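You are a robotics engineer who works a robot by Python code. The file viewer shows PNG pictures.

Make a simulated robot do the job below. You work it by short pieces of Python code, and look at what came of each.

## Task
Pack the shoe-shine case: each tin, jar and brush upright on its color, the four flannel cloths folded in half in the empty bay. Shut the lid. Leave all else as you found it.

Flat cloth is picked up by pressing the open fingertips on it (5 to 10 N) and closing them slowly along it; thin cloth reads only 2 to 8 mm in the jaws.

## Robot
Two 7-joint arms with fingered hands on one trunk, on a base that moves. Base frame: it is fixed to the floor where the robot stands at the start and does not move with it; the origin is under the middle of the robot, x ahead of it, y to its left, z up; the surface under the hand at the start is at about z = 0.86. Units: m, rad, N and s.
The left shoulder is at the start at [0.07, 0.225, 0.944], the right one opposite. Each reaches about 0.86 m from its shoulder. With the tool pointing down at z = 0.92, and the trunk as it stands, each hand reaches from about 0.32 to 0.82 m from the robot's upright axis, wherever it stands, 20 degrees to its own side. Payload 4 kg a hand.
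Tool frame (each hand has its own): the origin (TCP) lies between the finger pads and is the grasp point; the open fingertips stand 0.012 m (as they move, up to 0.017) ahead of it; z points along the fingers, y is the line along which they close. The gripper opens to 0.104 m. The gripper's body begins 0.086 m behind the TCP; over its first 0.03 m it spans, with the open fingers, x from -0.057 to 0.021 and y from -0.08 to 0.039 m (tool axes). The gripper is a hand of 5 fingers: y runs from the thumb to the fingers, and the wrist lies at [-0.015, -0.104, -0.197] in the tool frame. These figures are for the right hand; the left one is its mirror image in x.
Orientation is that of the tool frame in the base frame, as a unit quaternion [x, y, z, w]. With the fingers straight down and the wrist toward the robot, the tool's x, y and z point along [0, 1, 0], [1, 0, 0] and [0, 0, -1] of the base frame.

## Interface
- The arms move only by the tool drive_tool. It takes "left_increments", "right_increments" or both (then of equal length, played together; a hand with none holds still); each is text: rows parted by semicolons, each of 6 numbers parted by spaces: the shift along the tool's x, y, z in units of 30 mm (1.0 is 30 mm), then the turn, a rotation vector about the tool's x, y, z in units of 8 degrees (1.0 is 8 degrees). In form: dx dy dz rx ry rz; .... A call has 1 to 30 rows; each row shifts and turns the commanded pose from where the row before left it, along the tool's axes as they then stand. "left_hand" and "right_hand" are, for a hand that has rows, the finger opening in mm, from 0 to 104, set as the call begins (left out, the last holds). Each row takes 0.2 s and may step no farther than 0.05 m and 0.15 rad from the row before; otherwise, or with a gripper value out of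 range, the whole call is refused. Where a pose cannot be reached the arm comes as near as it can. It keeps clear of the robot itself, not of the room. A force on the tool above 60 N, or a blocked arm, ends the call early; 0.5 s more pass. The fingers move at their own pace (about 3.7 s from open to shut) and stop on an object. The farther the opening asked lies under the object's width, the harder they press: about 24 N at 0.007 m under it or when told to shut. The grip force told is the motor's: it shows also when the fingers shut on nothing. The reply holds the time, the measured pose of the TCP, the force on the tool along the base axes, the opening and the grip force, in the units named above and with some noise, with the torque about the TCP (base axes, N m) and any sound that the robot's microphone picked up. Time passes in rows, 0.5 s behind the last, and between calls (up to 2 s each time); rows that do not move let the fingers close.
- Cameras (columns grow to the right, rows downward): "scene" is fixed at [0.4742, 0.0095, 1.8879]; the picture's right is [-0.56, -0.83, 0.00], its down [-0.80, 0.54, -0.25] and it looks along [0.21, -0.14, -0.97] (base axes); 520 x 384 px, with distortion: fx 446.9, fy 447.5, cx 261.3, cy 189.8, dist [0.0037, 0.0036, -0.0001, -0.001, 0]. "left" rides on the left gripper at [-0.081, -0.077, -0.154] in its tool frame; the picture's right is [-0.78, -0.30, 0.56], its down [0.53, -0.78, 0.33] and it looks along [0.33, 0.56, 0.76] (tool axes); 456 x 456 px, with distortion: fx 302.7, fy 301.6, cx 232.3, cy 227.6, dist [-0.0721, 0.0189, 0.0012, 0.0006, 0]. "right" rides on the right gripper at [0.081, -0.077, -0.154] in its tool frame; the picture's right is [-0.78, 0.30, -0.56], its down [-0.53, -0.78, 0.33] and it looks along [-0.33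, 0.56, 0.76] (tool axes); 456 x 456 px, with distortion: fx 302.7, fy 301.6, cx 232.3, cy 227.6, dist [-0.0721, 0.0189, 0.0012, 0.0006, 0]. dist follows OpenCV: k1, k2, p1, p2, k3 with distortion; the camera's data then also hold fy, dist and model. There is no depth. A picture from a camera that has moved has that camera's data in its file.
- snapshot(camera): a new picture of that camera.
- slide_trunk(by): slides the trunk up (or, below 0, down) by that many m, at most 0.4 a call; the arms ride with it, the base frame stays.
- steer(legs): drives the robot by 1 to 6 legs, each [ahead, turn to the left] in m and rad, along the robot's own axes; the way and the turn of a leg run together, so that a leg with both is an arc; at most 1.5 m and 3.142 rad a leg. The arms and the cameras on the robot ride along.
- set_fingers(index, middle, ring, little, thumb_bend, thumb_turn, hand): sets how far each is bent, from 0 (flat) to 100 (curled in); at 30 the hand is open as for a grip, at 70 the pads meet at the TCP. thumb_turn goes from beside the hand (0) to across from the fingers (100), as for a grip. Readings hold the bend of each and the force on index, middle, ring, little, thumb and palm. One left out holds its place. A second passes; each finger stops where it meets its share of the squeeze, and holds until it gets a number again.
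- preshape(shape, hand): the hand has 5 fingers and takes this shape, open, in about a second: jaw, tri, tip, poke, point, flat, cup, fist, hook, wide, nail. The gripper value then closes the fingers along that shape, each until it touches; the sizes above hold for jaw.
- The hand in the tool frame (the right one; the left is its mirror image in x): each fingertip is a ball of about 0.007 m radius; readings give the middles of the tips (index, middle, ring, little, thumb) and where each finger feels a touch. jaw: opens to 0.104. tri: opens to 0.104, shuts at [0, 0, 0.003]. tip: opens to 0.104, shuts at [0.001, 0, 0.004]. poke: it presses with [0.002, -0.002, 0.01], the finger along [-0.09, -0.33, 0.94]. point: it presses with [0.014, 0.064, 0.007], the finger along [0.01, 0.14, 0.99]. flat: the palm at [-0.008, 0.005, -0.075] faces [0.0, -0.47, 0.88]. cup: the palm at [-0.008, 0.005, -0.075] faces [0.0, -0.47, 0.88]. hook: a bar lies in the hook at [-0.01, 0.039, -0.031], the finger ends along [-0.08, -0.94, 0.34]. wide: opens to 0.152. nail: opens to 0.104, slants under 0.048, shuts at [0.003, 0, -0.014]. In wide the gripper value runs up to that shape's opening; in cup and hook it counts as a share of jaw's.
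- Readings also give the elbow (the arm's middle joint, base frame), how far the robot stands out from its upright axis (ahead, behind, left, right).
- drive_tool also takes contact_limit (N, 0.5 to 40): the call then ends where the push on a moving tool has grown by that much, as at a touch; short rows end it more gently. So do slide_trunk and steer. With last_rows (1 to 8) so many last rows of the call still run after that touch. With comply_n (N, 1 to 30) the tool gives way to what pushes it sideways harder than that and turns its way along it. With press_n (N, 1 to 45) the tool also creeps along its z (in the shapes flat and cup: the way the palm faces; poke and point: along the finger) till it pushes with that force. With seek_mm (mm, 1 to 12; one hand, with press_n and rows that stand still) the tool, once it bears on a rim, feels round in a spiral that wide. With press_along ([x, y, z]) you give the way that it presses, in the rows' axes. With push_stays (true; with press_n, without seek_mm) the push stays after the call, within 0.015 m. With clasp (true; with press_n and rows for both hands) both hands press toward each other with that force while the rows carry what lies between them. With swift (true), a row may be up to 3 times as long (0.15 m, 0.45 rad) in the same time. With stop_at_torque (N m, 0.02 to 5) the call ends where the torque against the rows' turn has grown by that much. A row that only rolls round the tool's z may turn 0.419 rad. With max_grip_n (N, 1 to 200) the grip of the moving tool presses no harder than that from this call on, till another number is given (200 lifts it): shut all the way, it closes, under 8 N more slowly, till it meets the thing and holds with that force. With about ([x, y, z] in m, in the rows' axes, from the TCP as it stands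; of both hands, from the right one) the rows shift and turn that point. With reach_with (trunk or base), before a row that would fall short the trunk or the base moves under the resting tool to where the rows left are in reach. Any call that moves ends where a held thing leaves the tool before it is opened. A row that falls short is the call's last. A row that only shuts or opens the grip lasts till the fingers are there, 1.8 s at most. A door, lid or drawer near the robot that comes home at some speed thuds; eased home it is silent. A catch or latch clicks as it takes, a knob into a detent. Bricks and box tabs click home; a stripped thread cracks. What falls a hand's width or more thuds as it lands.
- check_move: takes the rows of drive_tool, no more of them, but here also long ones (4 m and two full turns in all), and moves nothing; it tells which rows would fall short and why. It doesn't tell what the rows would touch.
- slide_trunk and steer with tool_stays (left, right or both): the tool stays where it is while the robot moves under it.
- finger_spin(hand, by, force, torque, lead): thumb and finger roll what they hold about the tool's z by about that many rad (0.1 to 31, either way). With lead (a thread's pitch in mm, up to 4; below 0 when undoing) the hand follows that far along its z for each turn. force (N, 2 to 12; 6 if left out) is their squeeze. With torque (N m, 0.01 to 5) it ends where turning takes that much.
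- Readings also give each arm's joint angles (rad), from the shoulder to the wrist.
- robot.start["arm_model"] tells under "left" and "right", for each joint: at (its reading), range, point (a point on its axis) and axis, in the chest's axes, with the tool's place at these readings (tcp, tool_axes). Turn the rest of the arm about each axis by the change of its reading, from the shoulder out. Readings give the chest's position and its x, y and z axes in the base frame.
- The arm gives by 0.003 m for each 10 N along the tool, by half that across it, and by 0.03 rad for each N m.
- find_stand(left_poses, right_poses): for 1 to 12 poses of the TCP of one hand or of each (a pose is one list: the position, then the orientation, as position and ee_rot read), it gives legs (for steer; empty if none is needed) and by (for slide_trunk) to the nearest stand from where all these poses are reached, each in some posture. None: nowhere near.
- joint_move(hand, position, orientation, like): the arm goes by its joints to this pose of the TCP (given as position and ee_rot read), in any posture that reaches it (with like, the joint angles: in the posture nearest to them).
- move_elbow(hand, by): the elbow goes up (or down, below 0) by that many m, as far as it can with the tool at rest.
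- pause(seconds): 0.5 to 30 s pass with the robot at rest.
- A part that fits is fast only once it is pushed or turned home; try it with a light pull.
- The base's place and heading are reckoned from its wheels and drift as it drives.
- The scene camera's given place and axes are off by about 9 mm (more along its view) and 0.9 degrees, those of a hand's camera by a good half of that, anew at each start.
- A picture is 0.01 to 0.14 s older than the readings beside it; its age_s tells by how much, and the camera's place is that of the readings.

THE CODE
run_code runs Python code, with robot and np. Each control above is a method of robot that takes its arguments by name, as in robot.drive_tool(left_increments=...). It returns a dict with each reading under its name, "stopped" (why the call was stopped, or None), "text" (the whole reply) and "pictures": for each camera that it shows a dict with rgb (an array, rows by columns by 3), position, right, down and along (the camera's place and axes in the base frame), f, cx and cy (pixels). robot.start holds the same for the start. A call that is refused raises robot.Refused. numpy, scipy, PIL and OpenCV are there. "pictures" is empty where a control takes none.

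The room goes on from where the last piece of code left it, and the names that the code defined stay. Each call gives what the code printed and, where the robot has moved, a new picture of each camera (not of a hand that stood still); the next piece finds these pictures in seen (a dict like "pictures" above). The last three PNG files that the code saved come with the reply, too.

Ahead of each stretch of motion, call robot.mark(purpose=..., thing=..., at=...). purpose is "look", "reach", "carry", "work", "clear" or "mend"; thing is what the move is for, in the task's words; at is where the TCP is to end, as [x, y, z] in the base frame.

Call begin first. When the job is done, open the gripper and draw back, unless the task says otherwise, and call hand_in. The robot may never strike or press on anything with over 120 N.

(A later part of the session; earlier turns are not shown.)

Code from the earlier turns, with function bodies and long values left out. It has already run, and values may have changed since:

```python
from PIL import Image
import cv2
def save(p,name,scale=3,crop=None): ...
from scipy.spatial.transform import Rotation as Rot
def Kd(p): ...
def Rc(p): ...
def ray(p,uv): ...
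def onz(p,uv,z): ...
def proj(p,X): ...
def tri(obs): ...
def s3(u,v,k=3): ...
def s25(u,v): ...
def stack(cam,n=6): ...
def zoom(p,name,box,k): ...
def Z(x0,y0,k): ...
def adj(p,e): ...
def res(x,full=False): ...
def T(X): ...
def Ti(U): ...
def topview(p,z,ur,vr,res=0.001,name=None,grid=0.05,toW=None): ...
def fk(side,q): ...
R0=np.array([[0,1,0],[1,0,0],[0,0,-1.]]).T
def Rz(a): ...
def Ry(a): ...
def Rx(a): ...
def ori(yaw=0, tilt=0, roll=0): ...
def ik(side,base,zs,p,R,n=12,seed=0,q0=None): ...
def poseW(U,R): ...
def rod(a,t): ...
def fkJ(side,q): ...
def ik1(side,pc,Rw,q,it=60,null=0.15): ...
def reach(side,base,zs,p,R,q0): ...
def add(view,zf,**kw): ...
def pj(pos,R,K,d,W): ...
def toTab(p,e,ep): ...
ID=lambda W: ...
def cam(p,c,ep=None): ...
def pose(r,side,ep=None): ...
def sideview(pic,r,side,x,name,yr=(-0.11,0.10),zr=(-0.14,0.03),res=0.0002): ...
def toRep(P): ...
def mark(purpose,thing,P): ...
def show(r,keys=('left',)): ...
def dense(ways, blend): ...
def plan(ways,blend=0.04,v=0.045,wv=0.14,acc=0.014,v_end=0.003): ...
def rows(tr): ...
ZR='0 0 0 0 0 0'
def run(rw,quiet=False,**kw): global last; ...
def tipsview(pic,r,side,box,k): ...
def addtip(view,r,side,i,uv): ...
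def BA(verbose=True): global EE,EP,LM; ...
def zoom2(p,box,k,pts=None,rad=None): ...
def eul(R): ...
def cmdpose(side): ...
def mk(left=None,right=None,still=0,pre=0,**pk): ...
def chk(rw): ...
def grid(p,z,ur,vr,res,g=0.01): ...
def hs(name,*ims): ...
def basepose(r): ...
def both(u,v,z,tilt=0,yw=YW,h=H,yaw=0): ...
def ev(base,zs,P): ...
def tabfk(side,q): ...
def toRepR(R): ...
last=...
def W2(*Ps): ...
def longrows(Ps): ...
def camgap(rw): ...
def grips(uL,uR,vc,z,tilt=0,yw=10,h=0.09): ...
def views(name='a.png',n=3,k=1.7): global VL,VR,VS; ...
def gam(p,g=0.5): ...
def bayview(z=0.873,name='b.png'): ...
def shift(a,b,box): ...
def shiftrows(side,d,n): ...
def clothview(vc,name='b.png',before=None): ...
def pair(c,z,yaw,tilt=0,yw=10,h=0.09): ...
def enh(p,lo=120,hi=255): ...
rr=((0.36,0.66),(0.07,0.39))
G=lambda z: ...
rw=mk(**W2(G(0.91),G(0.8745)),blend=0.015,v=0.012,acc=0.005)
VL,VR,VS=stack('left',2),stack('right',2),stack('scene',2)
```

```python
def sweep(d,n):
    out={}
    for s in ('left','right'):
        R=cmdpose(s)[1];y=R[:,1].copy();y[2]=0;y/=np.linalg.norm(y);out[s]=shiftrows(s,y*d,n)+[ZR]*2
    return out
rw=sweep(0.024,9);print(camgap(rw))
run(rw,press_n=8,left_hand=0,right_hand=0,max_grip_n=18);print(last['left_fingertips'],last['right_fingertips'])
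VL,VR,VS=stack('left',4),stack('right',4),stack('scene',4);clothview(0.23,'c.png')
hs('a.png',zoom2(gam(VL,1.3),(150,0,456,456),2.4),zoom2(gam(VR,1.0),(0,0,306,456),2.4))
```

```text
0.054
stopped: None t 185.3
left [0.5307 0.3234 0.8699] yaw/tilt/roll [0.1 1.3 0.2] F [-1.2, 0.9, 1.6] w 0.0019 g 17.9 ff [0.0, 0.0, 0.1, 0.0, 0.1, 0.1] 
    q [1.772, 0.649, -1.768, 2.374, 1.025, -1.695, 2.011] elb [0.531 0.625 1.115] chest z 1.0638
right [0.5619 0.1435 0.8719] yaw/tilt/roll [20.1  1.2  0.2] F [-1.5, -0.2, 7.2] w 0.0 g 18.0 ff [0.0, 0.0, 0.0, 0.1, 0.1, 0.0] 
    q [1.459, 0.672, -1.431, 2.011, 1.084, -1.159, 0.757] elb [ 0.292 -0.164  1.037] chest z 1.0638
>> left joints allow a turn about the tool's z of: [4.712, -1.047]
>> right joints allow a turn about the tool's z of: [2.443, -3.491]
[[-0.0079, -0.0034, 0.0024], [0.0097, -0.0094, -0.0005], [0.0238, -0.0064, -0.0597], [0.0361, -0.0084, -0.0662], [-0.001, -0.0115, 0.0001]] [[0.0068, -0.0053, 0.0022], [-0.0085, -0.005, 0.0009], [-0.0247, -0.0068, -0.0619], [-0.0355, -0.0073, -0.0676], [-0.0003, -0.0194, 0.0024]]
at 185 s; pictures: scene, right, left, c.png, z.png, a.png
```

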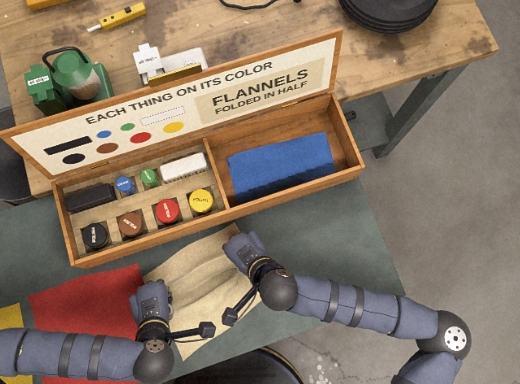

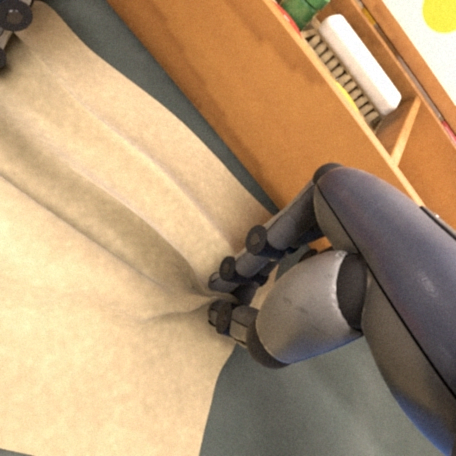

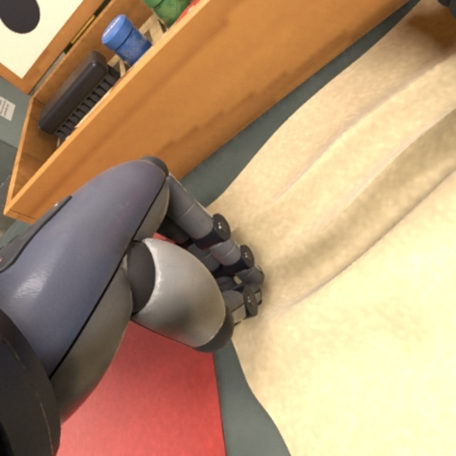

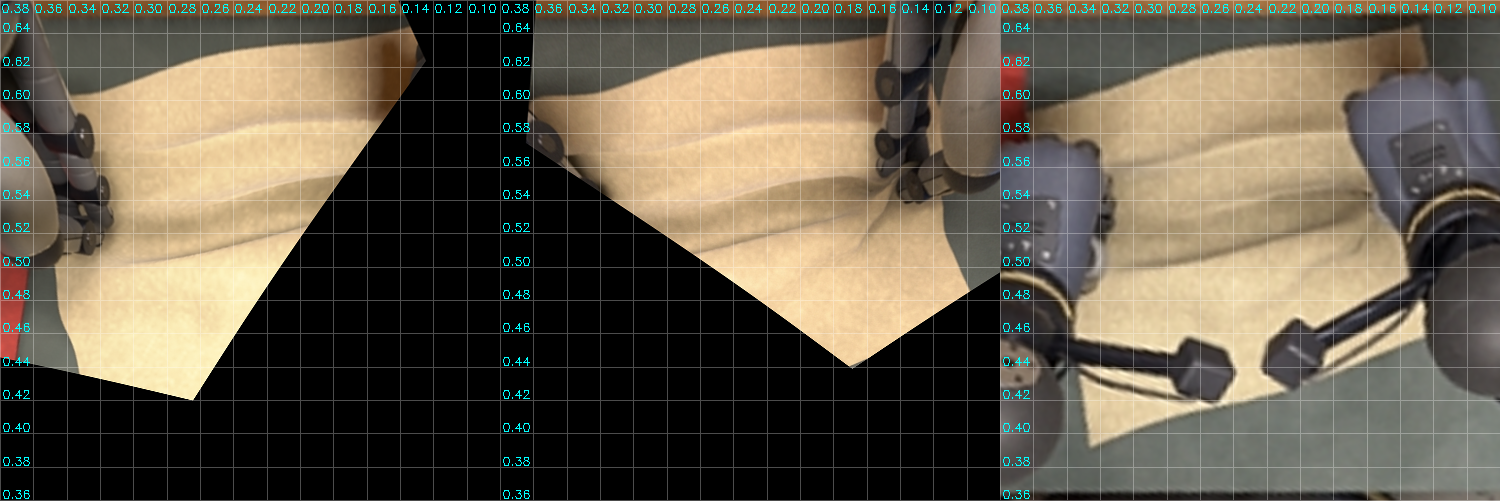

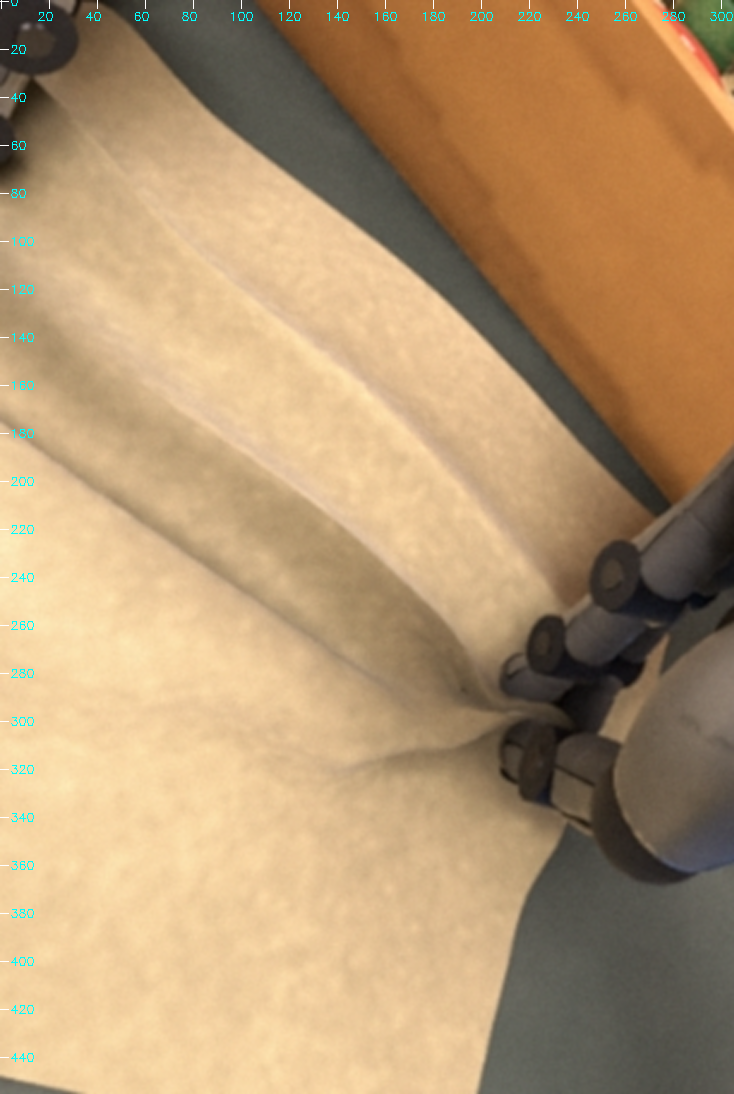

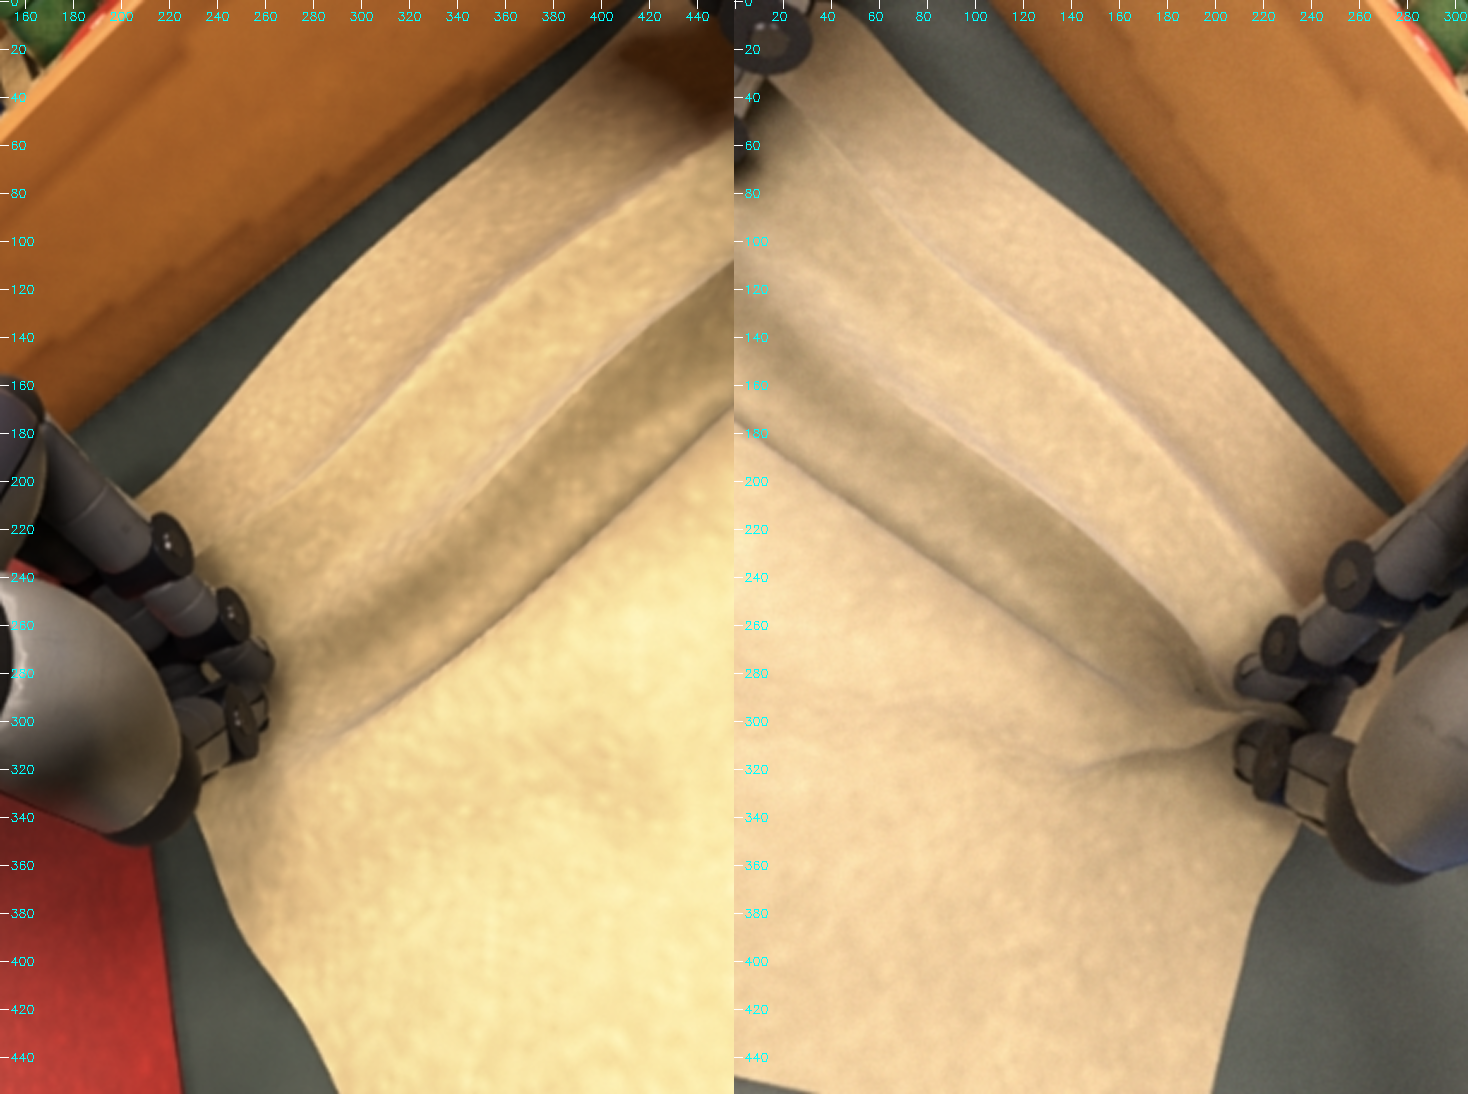

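```python
views('a.png'); clothview(0.23,'b.png')
Image.fromarray(cv2.resize(np.clip(VS['rgb'],0,255).astype(np.uint8),None,fx=2.2,fy=2.2,interpolation=cv2.INTER_CUBIC)).save('c.png')
for s in ('left','right'):
    p,R=cmdpose(s);print(s,p.round(4),(Rot.from_matrix(R@R0.T).as_euler('ZYX',degrees=True)*[1,-1,1]).round(1))
```

```text
left [0.532  0.3226 0.8694] [ 0.   1.5 -0. ]
right [0.5635 0.1436 0.8681] [20.   1.5 -0. ]
at 185 s; pictures: scene, a.png, b.png, c.png
```

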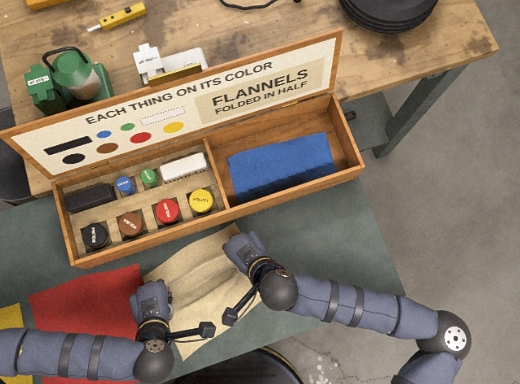

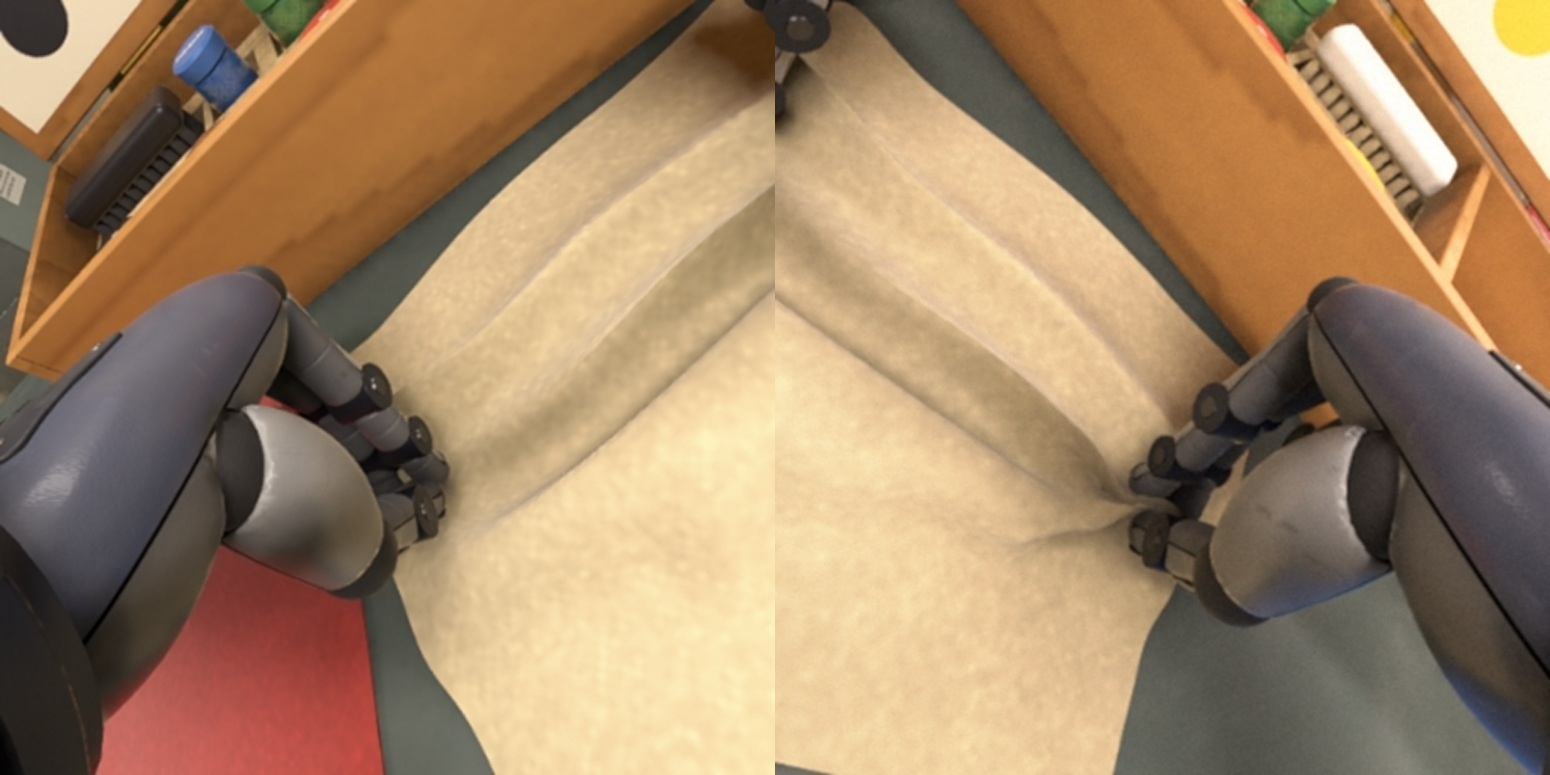

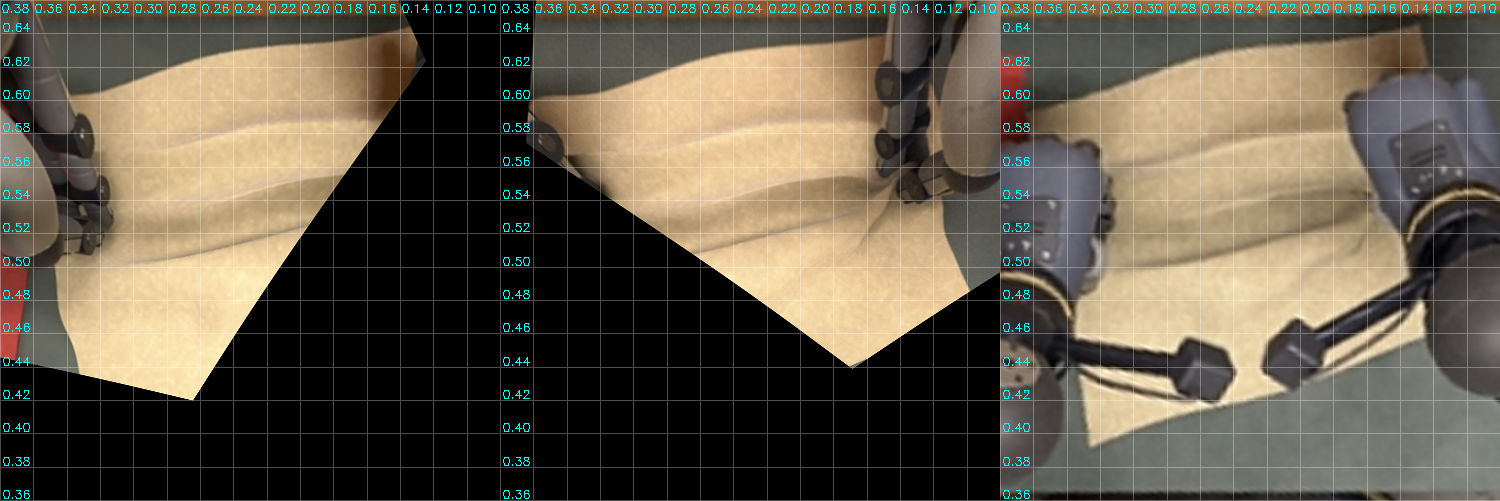

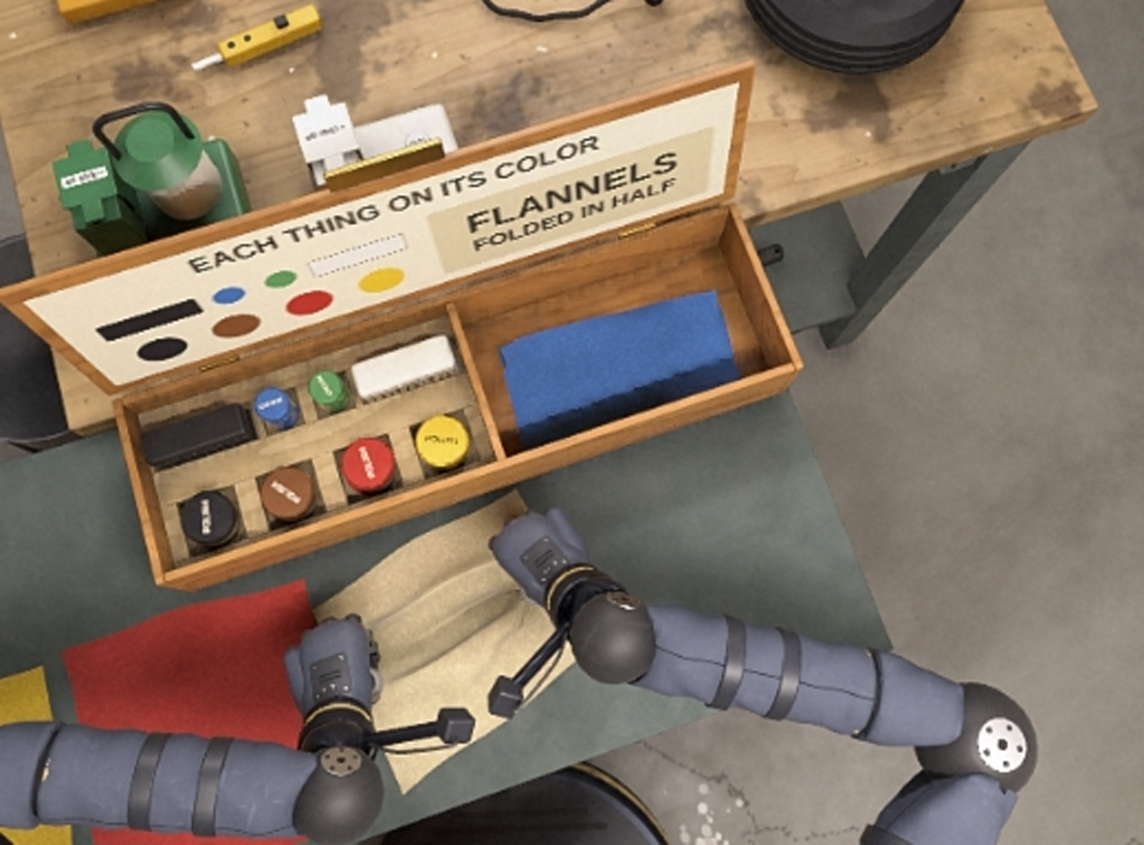

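```python
pl,Rl=cmdpose('left');pr,Rr=cmdpose('right')
tl=np.r_[pl[:2],0.895];tr_=np.r_[pr[:2],0.895]
rw=mk(left=[(tl,Rl)],right=[(tr_,Rr)],v=0.008)
chk(rw)
mark('carry','cream flannel cloth',tl)
run(rw)
views('a.png'); clothview(0.23,'b.png')
```

```text
4 rows; ['every row is in reach']
stopped: stopped in row 3 (left hand): the held thing left the tool; the commanded pose is now the measured one t 186.4
left [0.532  0.3224 0.8841] yaw/tilt/roll [0.1 1.4 0.1] F [-0.5, -1.8, -1.4] w 0.0014 g 12.8 ff [0.0, 0.0, 0.1, 0.0, 0.0, 0.0] 
    q [1.796, 0.651, -1.735, 2.372, 1.068, -1.709, 1.993] elb [0.529 0.626 1.122] chest z 1.0639
right [0.5628 0.1429 0.8837] yaw/tilt/roll [20.2  1.6 -0.1] F [1.8, 1.1, -2.0] w 0.0 g 18.1 ff [0.0, 0.0, 0.0, 0.1, 0.0, 0.0] 
    q [1.478, 0.674, -1.415, 2.018, 1.1, -1.178, 0.756] elb [ 0.292 -0.164  1.042] chest z 1.0639
>> left joints allow a turn about the tool's z of: [4.712, -1.047]
>> right joints allow a turn about the tool's z of: [2.443, -3.316]
>> stopped in row 3 (left hand): the held thing left the tool; the commanded pose is now the measured one
at 186 s; pictures: scene, right, left, a.png, b.png
```

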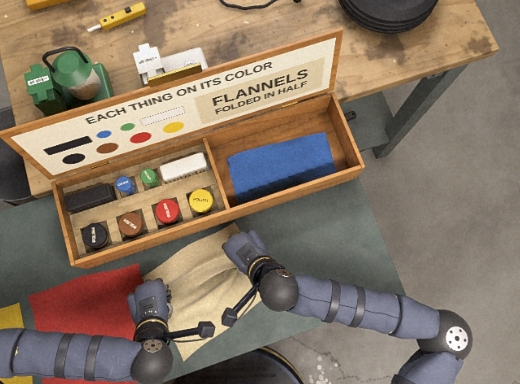

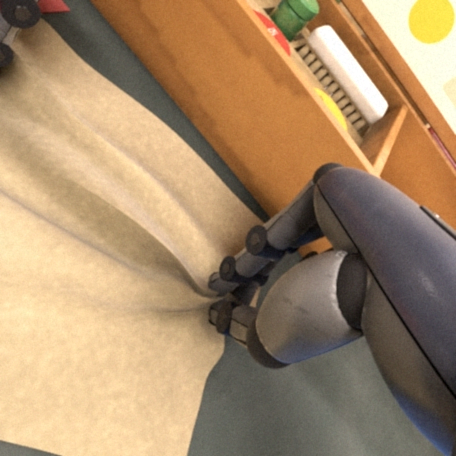

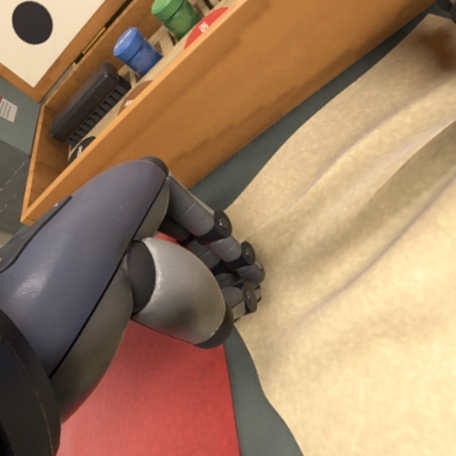

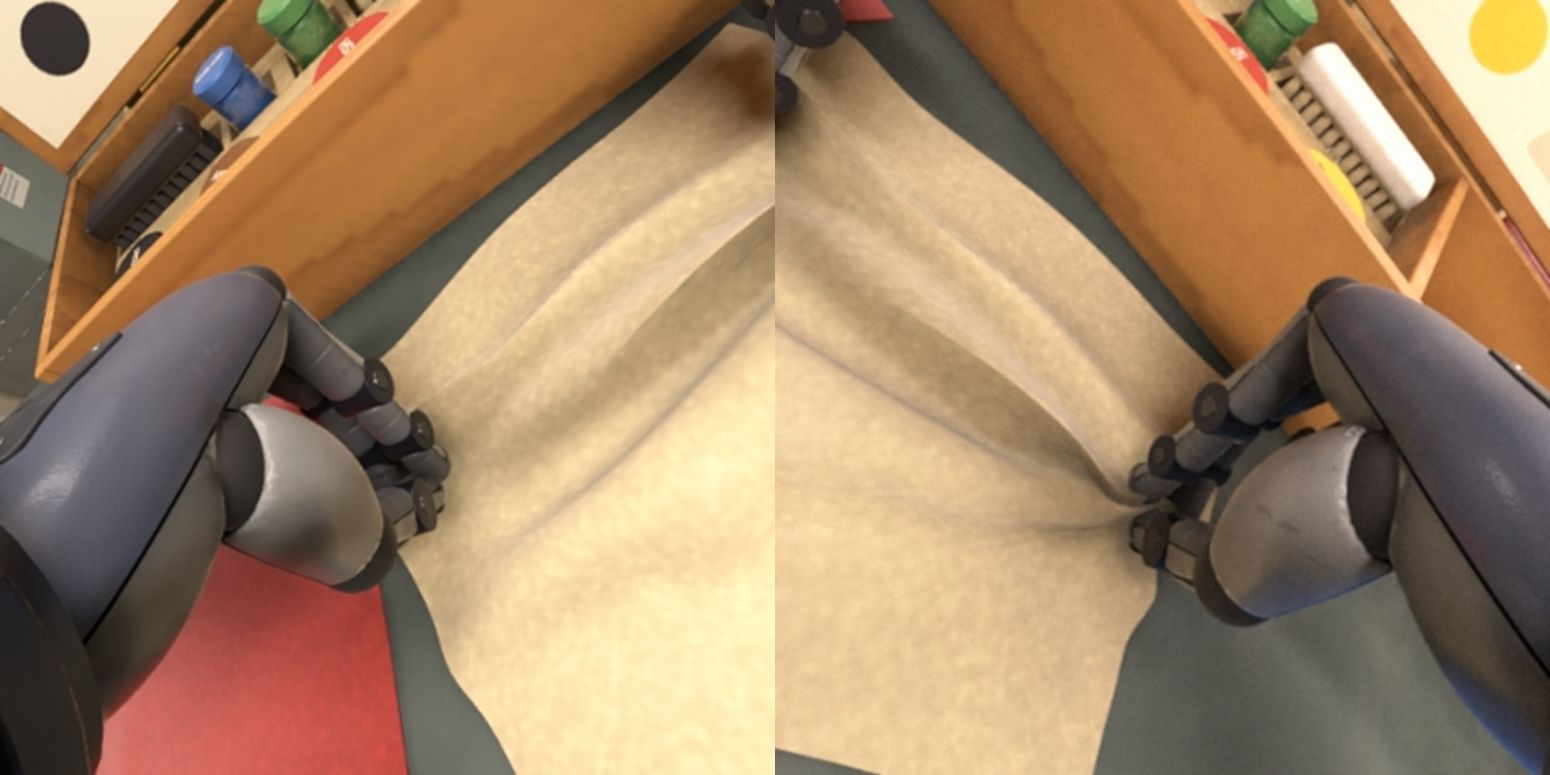

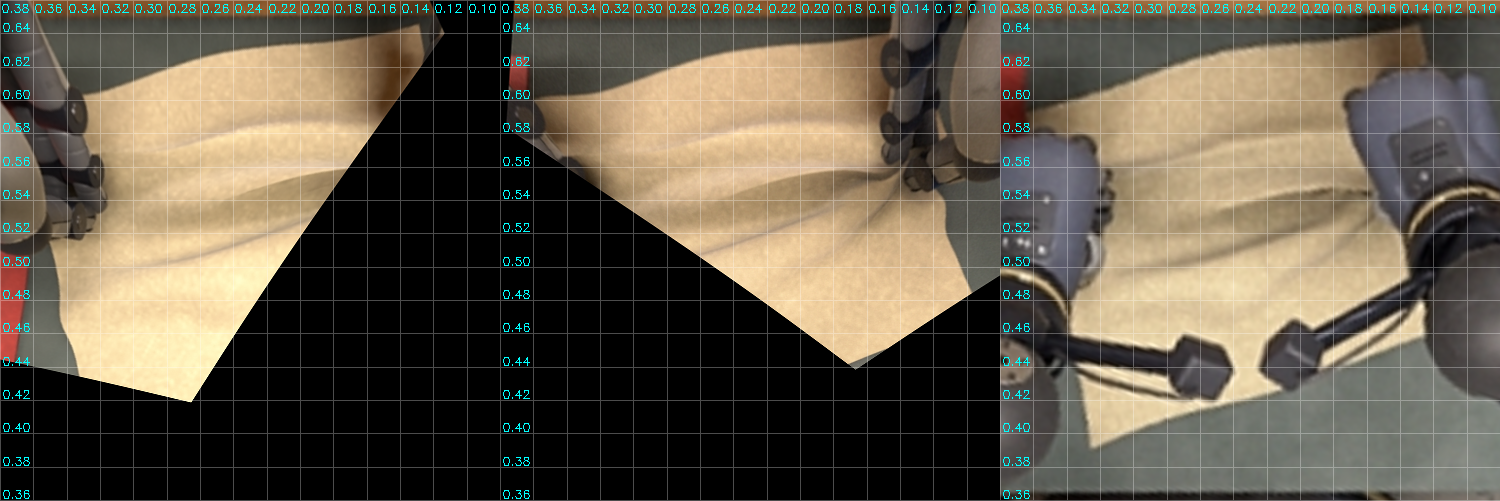

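```python
tl=np.array([0.522,0.316,0.905]);R=ori(-2,0)
rw=mk(left=[(tl,R)],v=0.01,still=1)
print(len(rw['left']))
rw2=dict(rw);rw2['right']=[ZR]*len(rw['left']);print(camgap(rw2))
mark('mend','cream flannel cloth',tl)
run(rw,left_hand=66)
print(last['left_fingertips'])
views('a.png'); clothview(0.26,'b.png')
```

```text
4
0.053
stopped: None t 187.6
left [0.5212 0.3159 0.9053] yaw/tilt/roll [-2.1 -0.1  0.1] F [1.3, 0.8, -0.9] w 0.0655 g 0.1 ff [0.0, 0.0, 0.1, 0.1, 0.0, 0.0] 
    q [1.831, 0.642, -1.674, 2.37, 1.161, -1.712, 1.951] elb [0.528 0.623 1.133] chest z 1.0639
>> left joints allow a turn about the tool's z of: [4.712, -1.745]
[[-0.0091, 0.0405, 0.004], [0.0091, 0.0399, 0.0026], [0.0248, -0.0074, -0.0558], [0.0358, -0.0078, -0.0618], [-0.0001, -0.0409, 0.0025]]
at 188 s; pictures: scene, left, a.png, b.png
```

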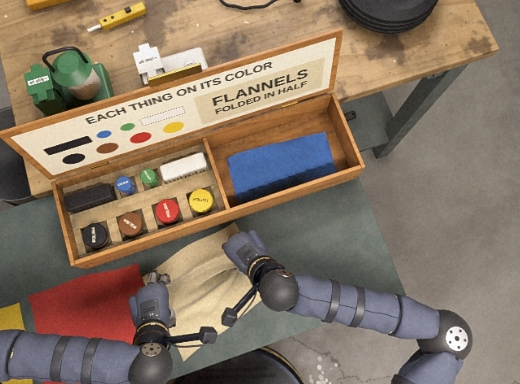

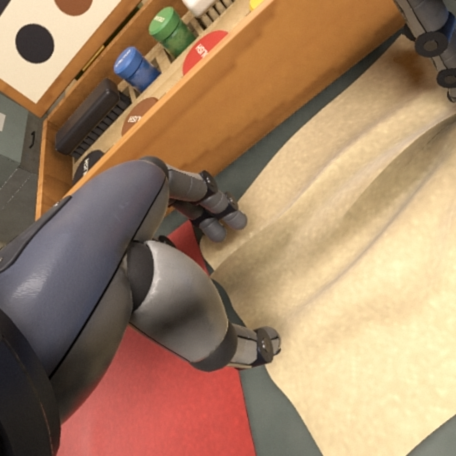

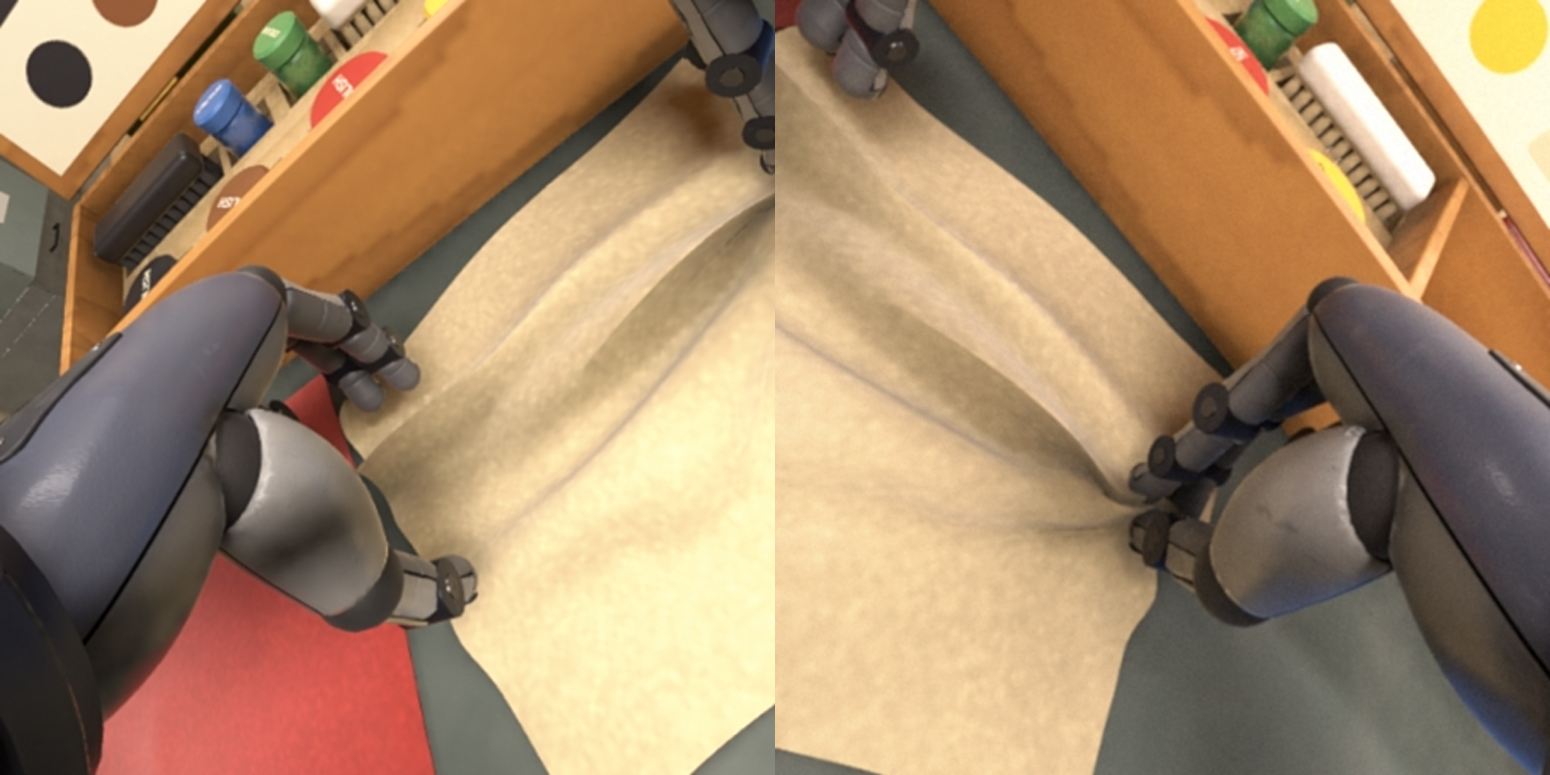

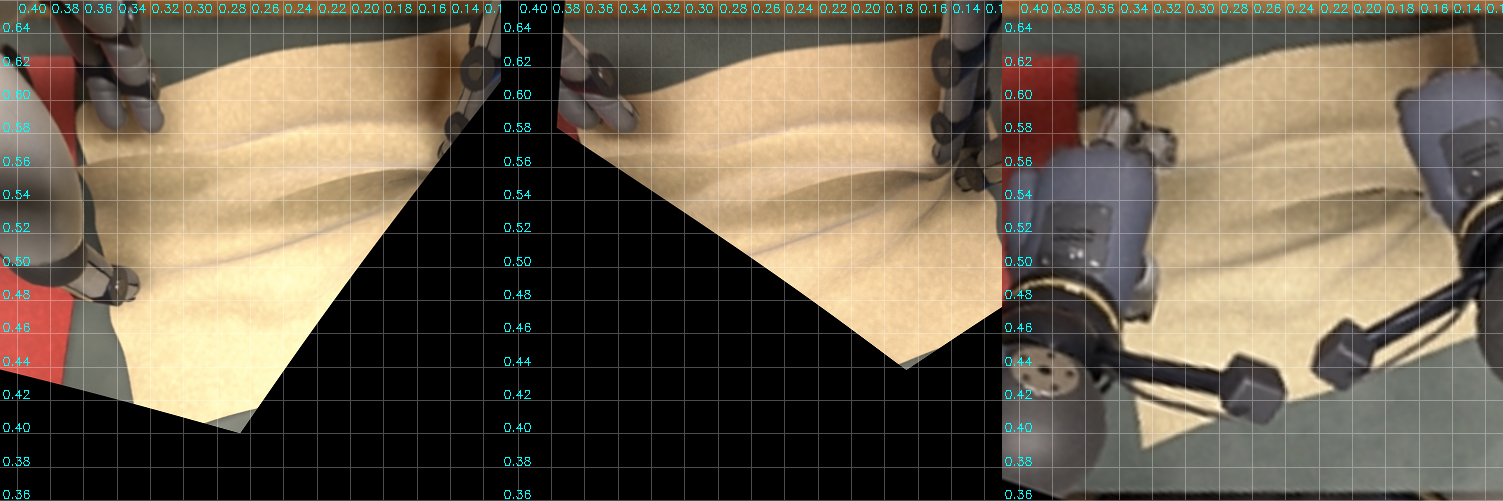

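```python
VL,VR,VS=stack('left',8),stack('right',8),stack('scene',8)
def crop(V,x0,y0,x1,y1,k):
    a=np.clip(V['rgb'][y0:y1,x0:x1],0,255).astype(np.uint8);return cv2.resize(a,None,fx=k,fy=k,interpolation=cv2.INTER_CUBIC)
hs('a.png',crop(VL,170,130,370,330,4),crop(VR,0,0,200,200,4))
hs('b.png',crop(VL,200,260,400,456,4),crop(VS,120,210,270,360,5)[:784])
```

```text
at 188 s; pictures: a.png, b.png
```

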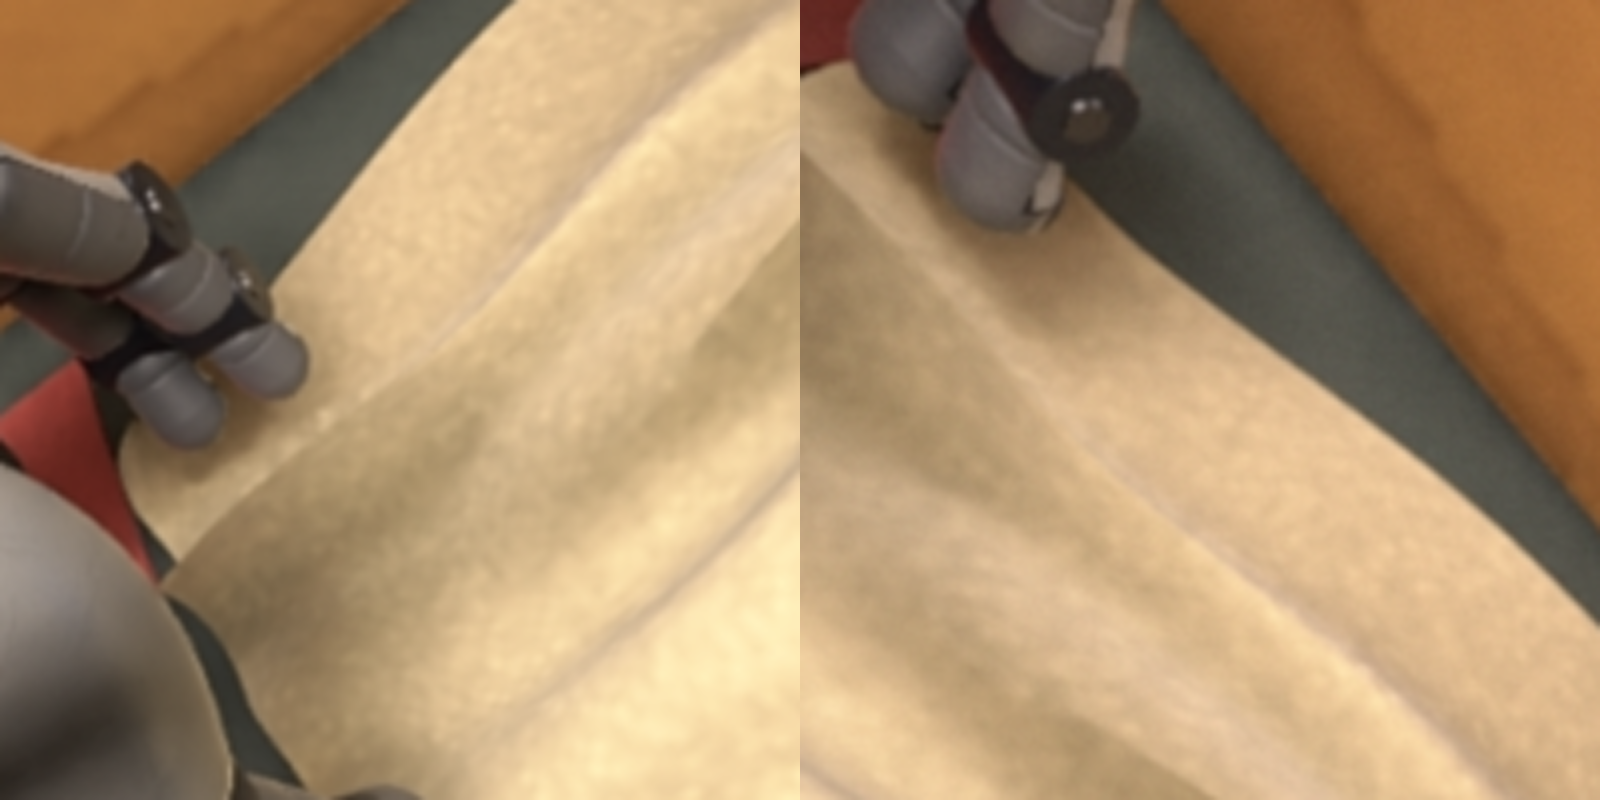

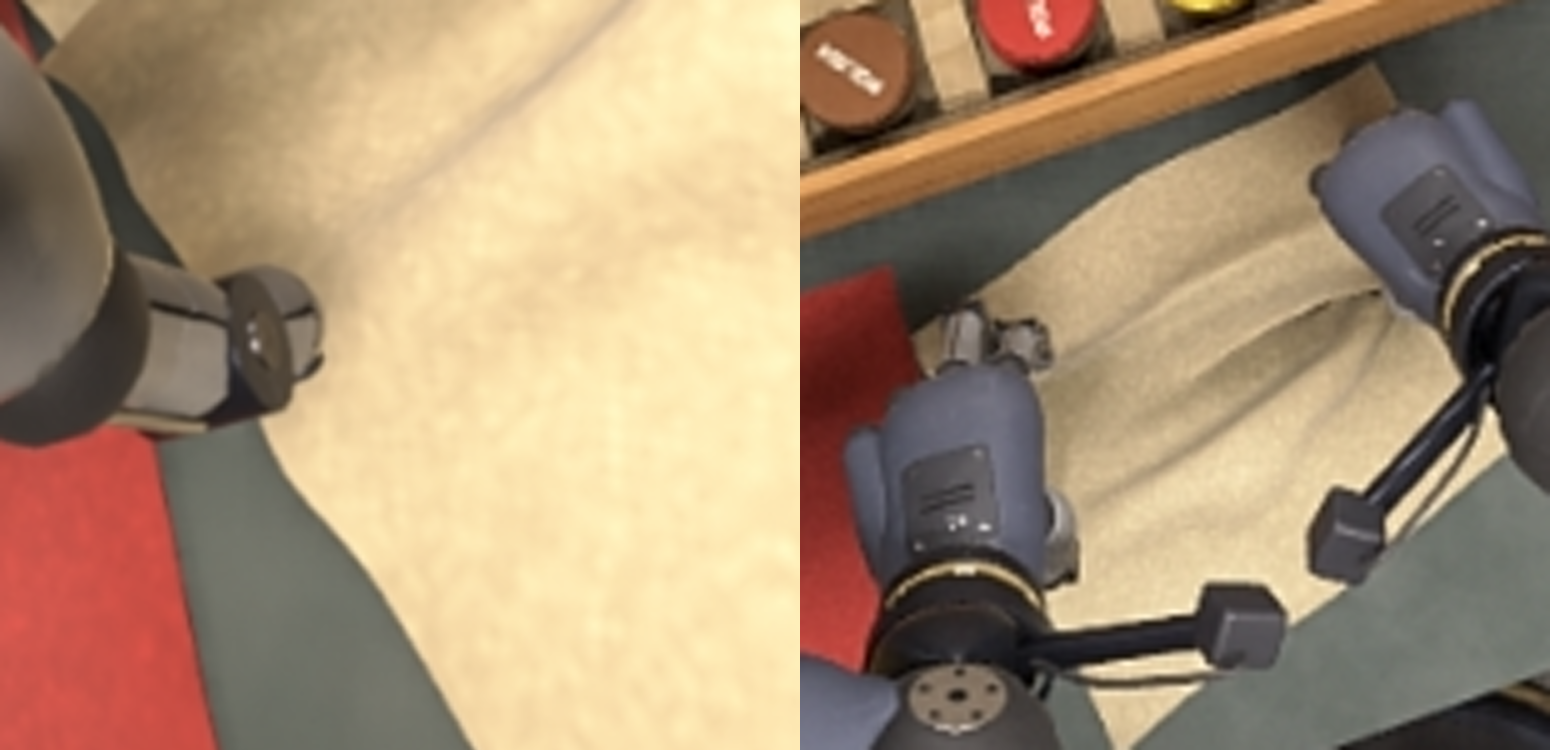

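```python
tl=np.array([0.518,0.318,0.8745]);R=ori(-1,1.5)
rw=mk(left=[(tl,R)],v=0.01)
rw2=dict(rw);rw2['right']=[ZR]*len(rw['left']);print(len(rw['left']),camgap(rw2))
mark('mend','cream flannel cloth',tl)
run(rw,quiet=True,left_hand=54)
run({'left':[ZR]*6},press_n=8.5)
print(last['left_fingertips'],last['left_mean force'])
views('a.png'); clothview(0.26,'b.png')
```

```text
4 0.054
stopped: None t 190.5
left [0.5161 0.3173 0.8726] yaw/tilt/roll [-1.   1.4 -0.1] F [-2.3, -0.3, 8.7] w 0.0497 g 3.6 ff [0.0, 0.1, 0.0, 0.0, 0.1, 0.0] 
    q [1.759, 0.62, -1.742, 2.403, 1.035, -1.728, 2.039] elb [0.534 0.614 1.113] chest z 1.064
>> left joints allow a turn about the tool's z of: [4.712, -1.047]
[[-0.008, 0.0287, 0.0042], [0.0087, 0.0325, 0.0032], [0.0249, -0.0067, -0.0581], [0.0359, -0.0084, -0.0642], [-0.0007, -0.0316, 0.0033]] [0.6, -2.67, 6.69]
at 191 s; pictures: scene, left, a.png, b.png
```

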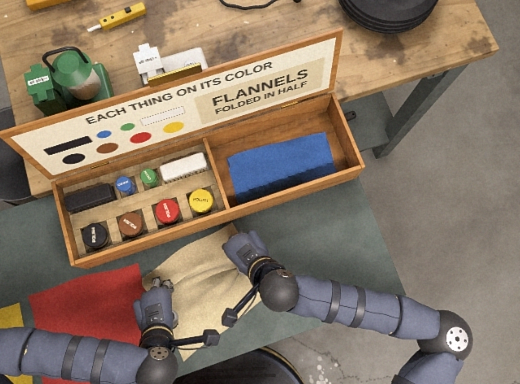

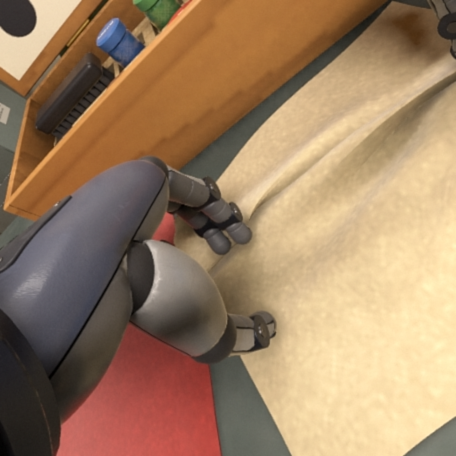

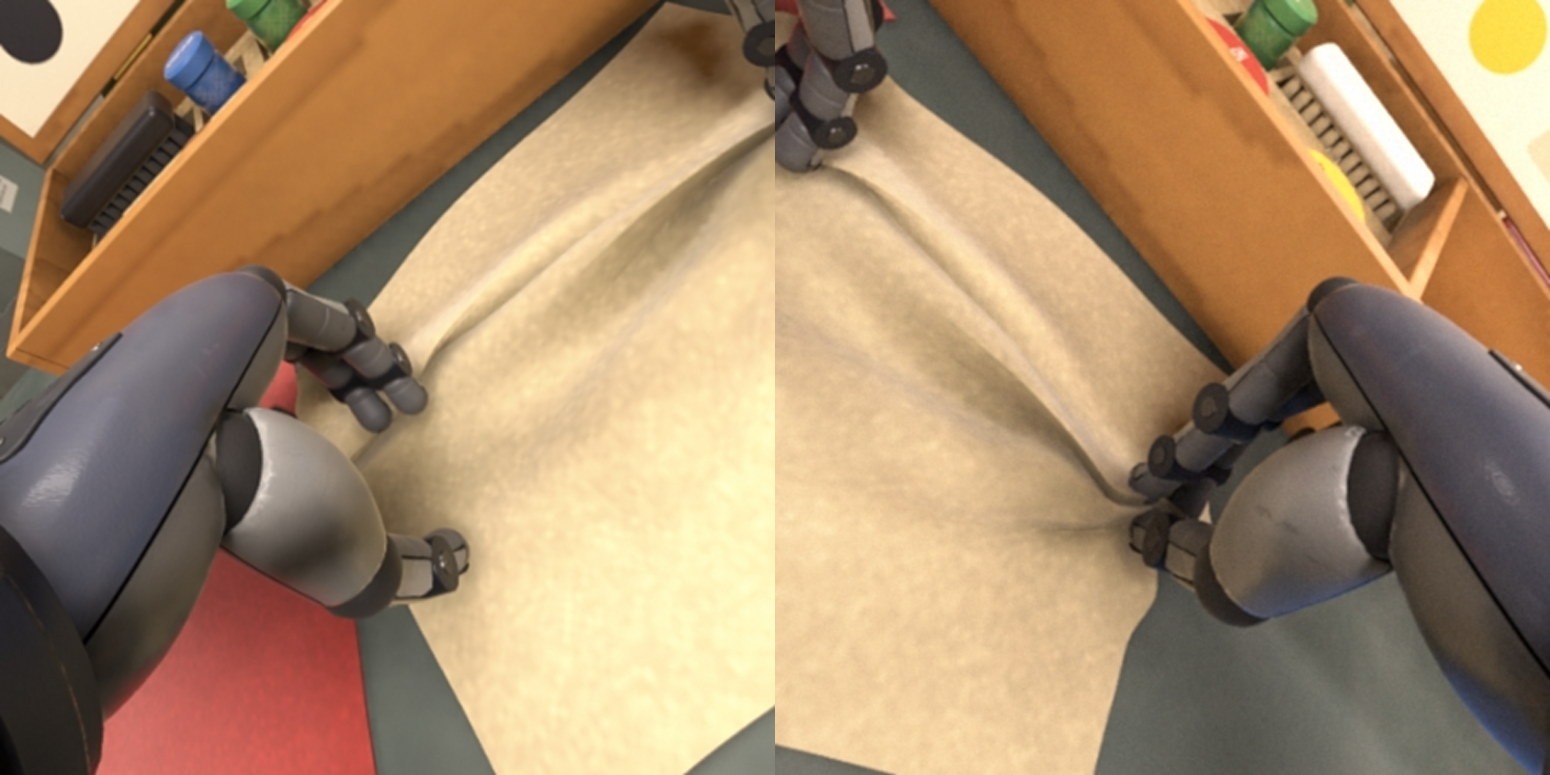

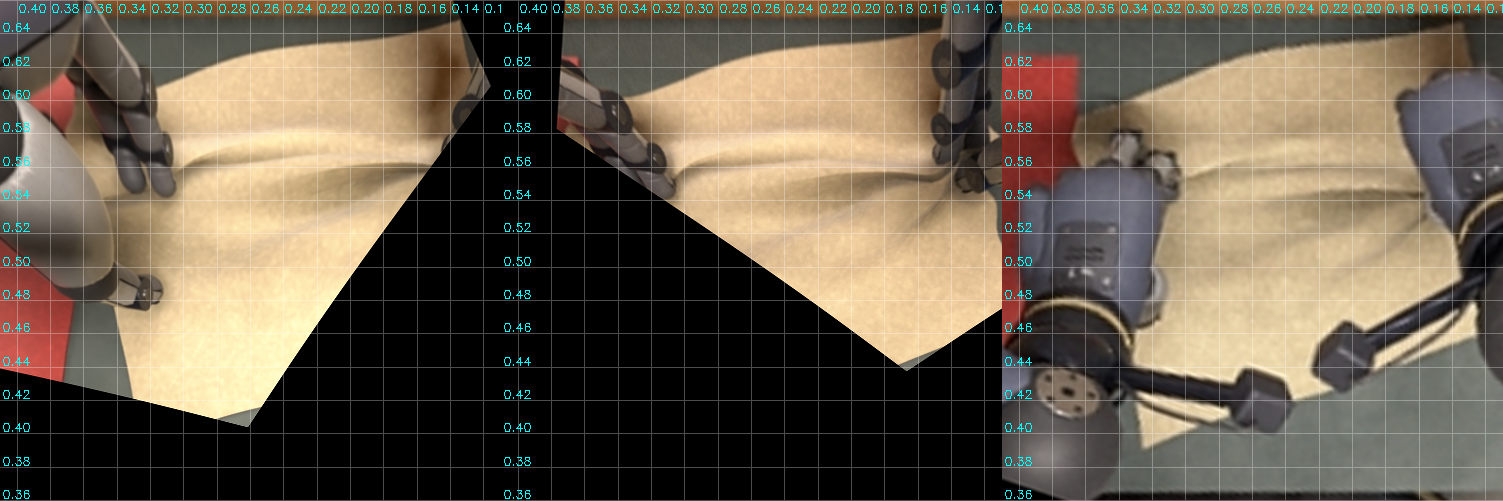

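```python
pr,Rr=cmdpose('right')
tl=np.array([0.518,0.318,0.905]);tr_=np.array([pr[0]-0.004,pr[1],0.925])
rw=mk(left=[(np.array([0.518,0.318,0.897]),ori(-1,1.5)),(tl,ori(-1,1.5))],right=[(np.r_[pr[:2],0.890],Rr),(tr_,Rr)],v=0.012,blend=0.005)
print(len(rw['left']),camgap(rw))
mark('mend','cream flannel cloth',tr_)
run(rw)
views('a.png'); clothview(0.24,'b.png')
```

```text
6 0.055
stopped: None t 192.6
left [0.5178 0.3175 0.9051] yaw/tilt/roll [-0.9  1.4 -0.1] F [1.0, -0.8, -0.5] w 0.053 g 0.1 ff [0.1, 0.1, 0.0, 0.1, 0.0, 0.1] 
    q [1.817, 0.628, -1.663, 2.391, 1.141, -1.756, 1.997] elb [0.53  0.618 1.13 ] chest z 1.0639
right [0.5591 0.1429 0.9254] yaw/tilt/roll [20.2  1.6 -0.1] F [1.0, 0.5, -1.2] w 0.0 g 18.0 ff [0.0, 0.1, 0.0, 0.0, 0.0, 0.1] 
    q [1.546, 0.668, -1.36, 2.016, 1.196, -1.243, 0.738] elb [ 0.294 -0.164  1.062] chest z 1.0639
>> left joints allow a turn about the tool's z of: [4.712, -1.745]
>> right joints allow a turn about the tool's z of: [2.793, -3.316]
at 193 s; pictures: scene, right, left, a.png, b.png
```

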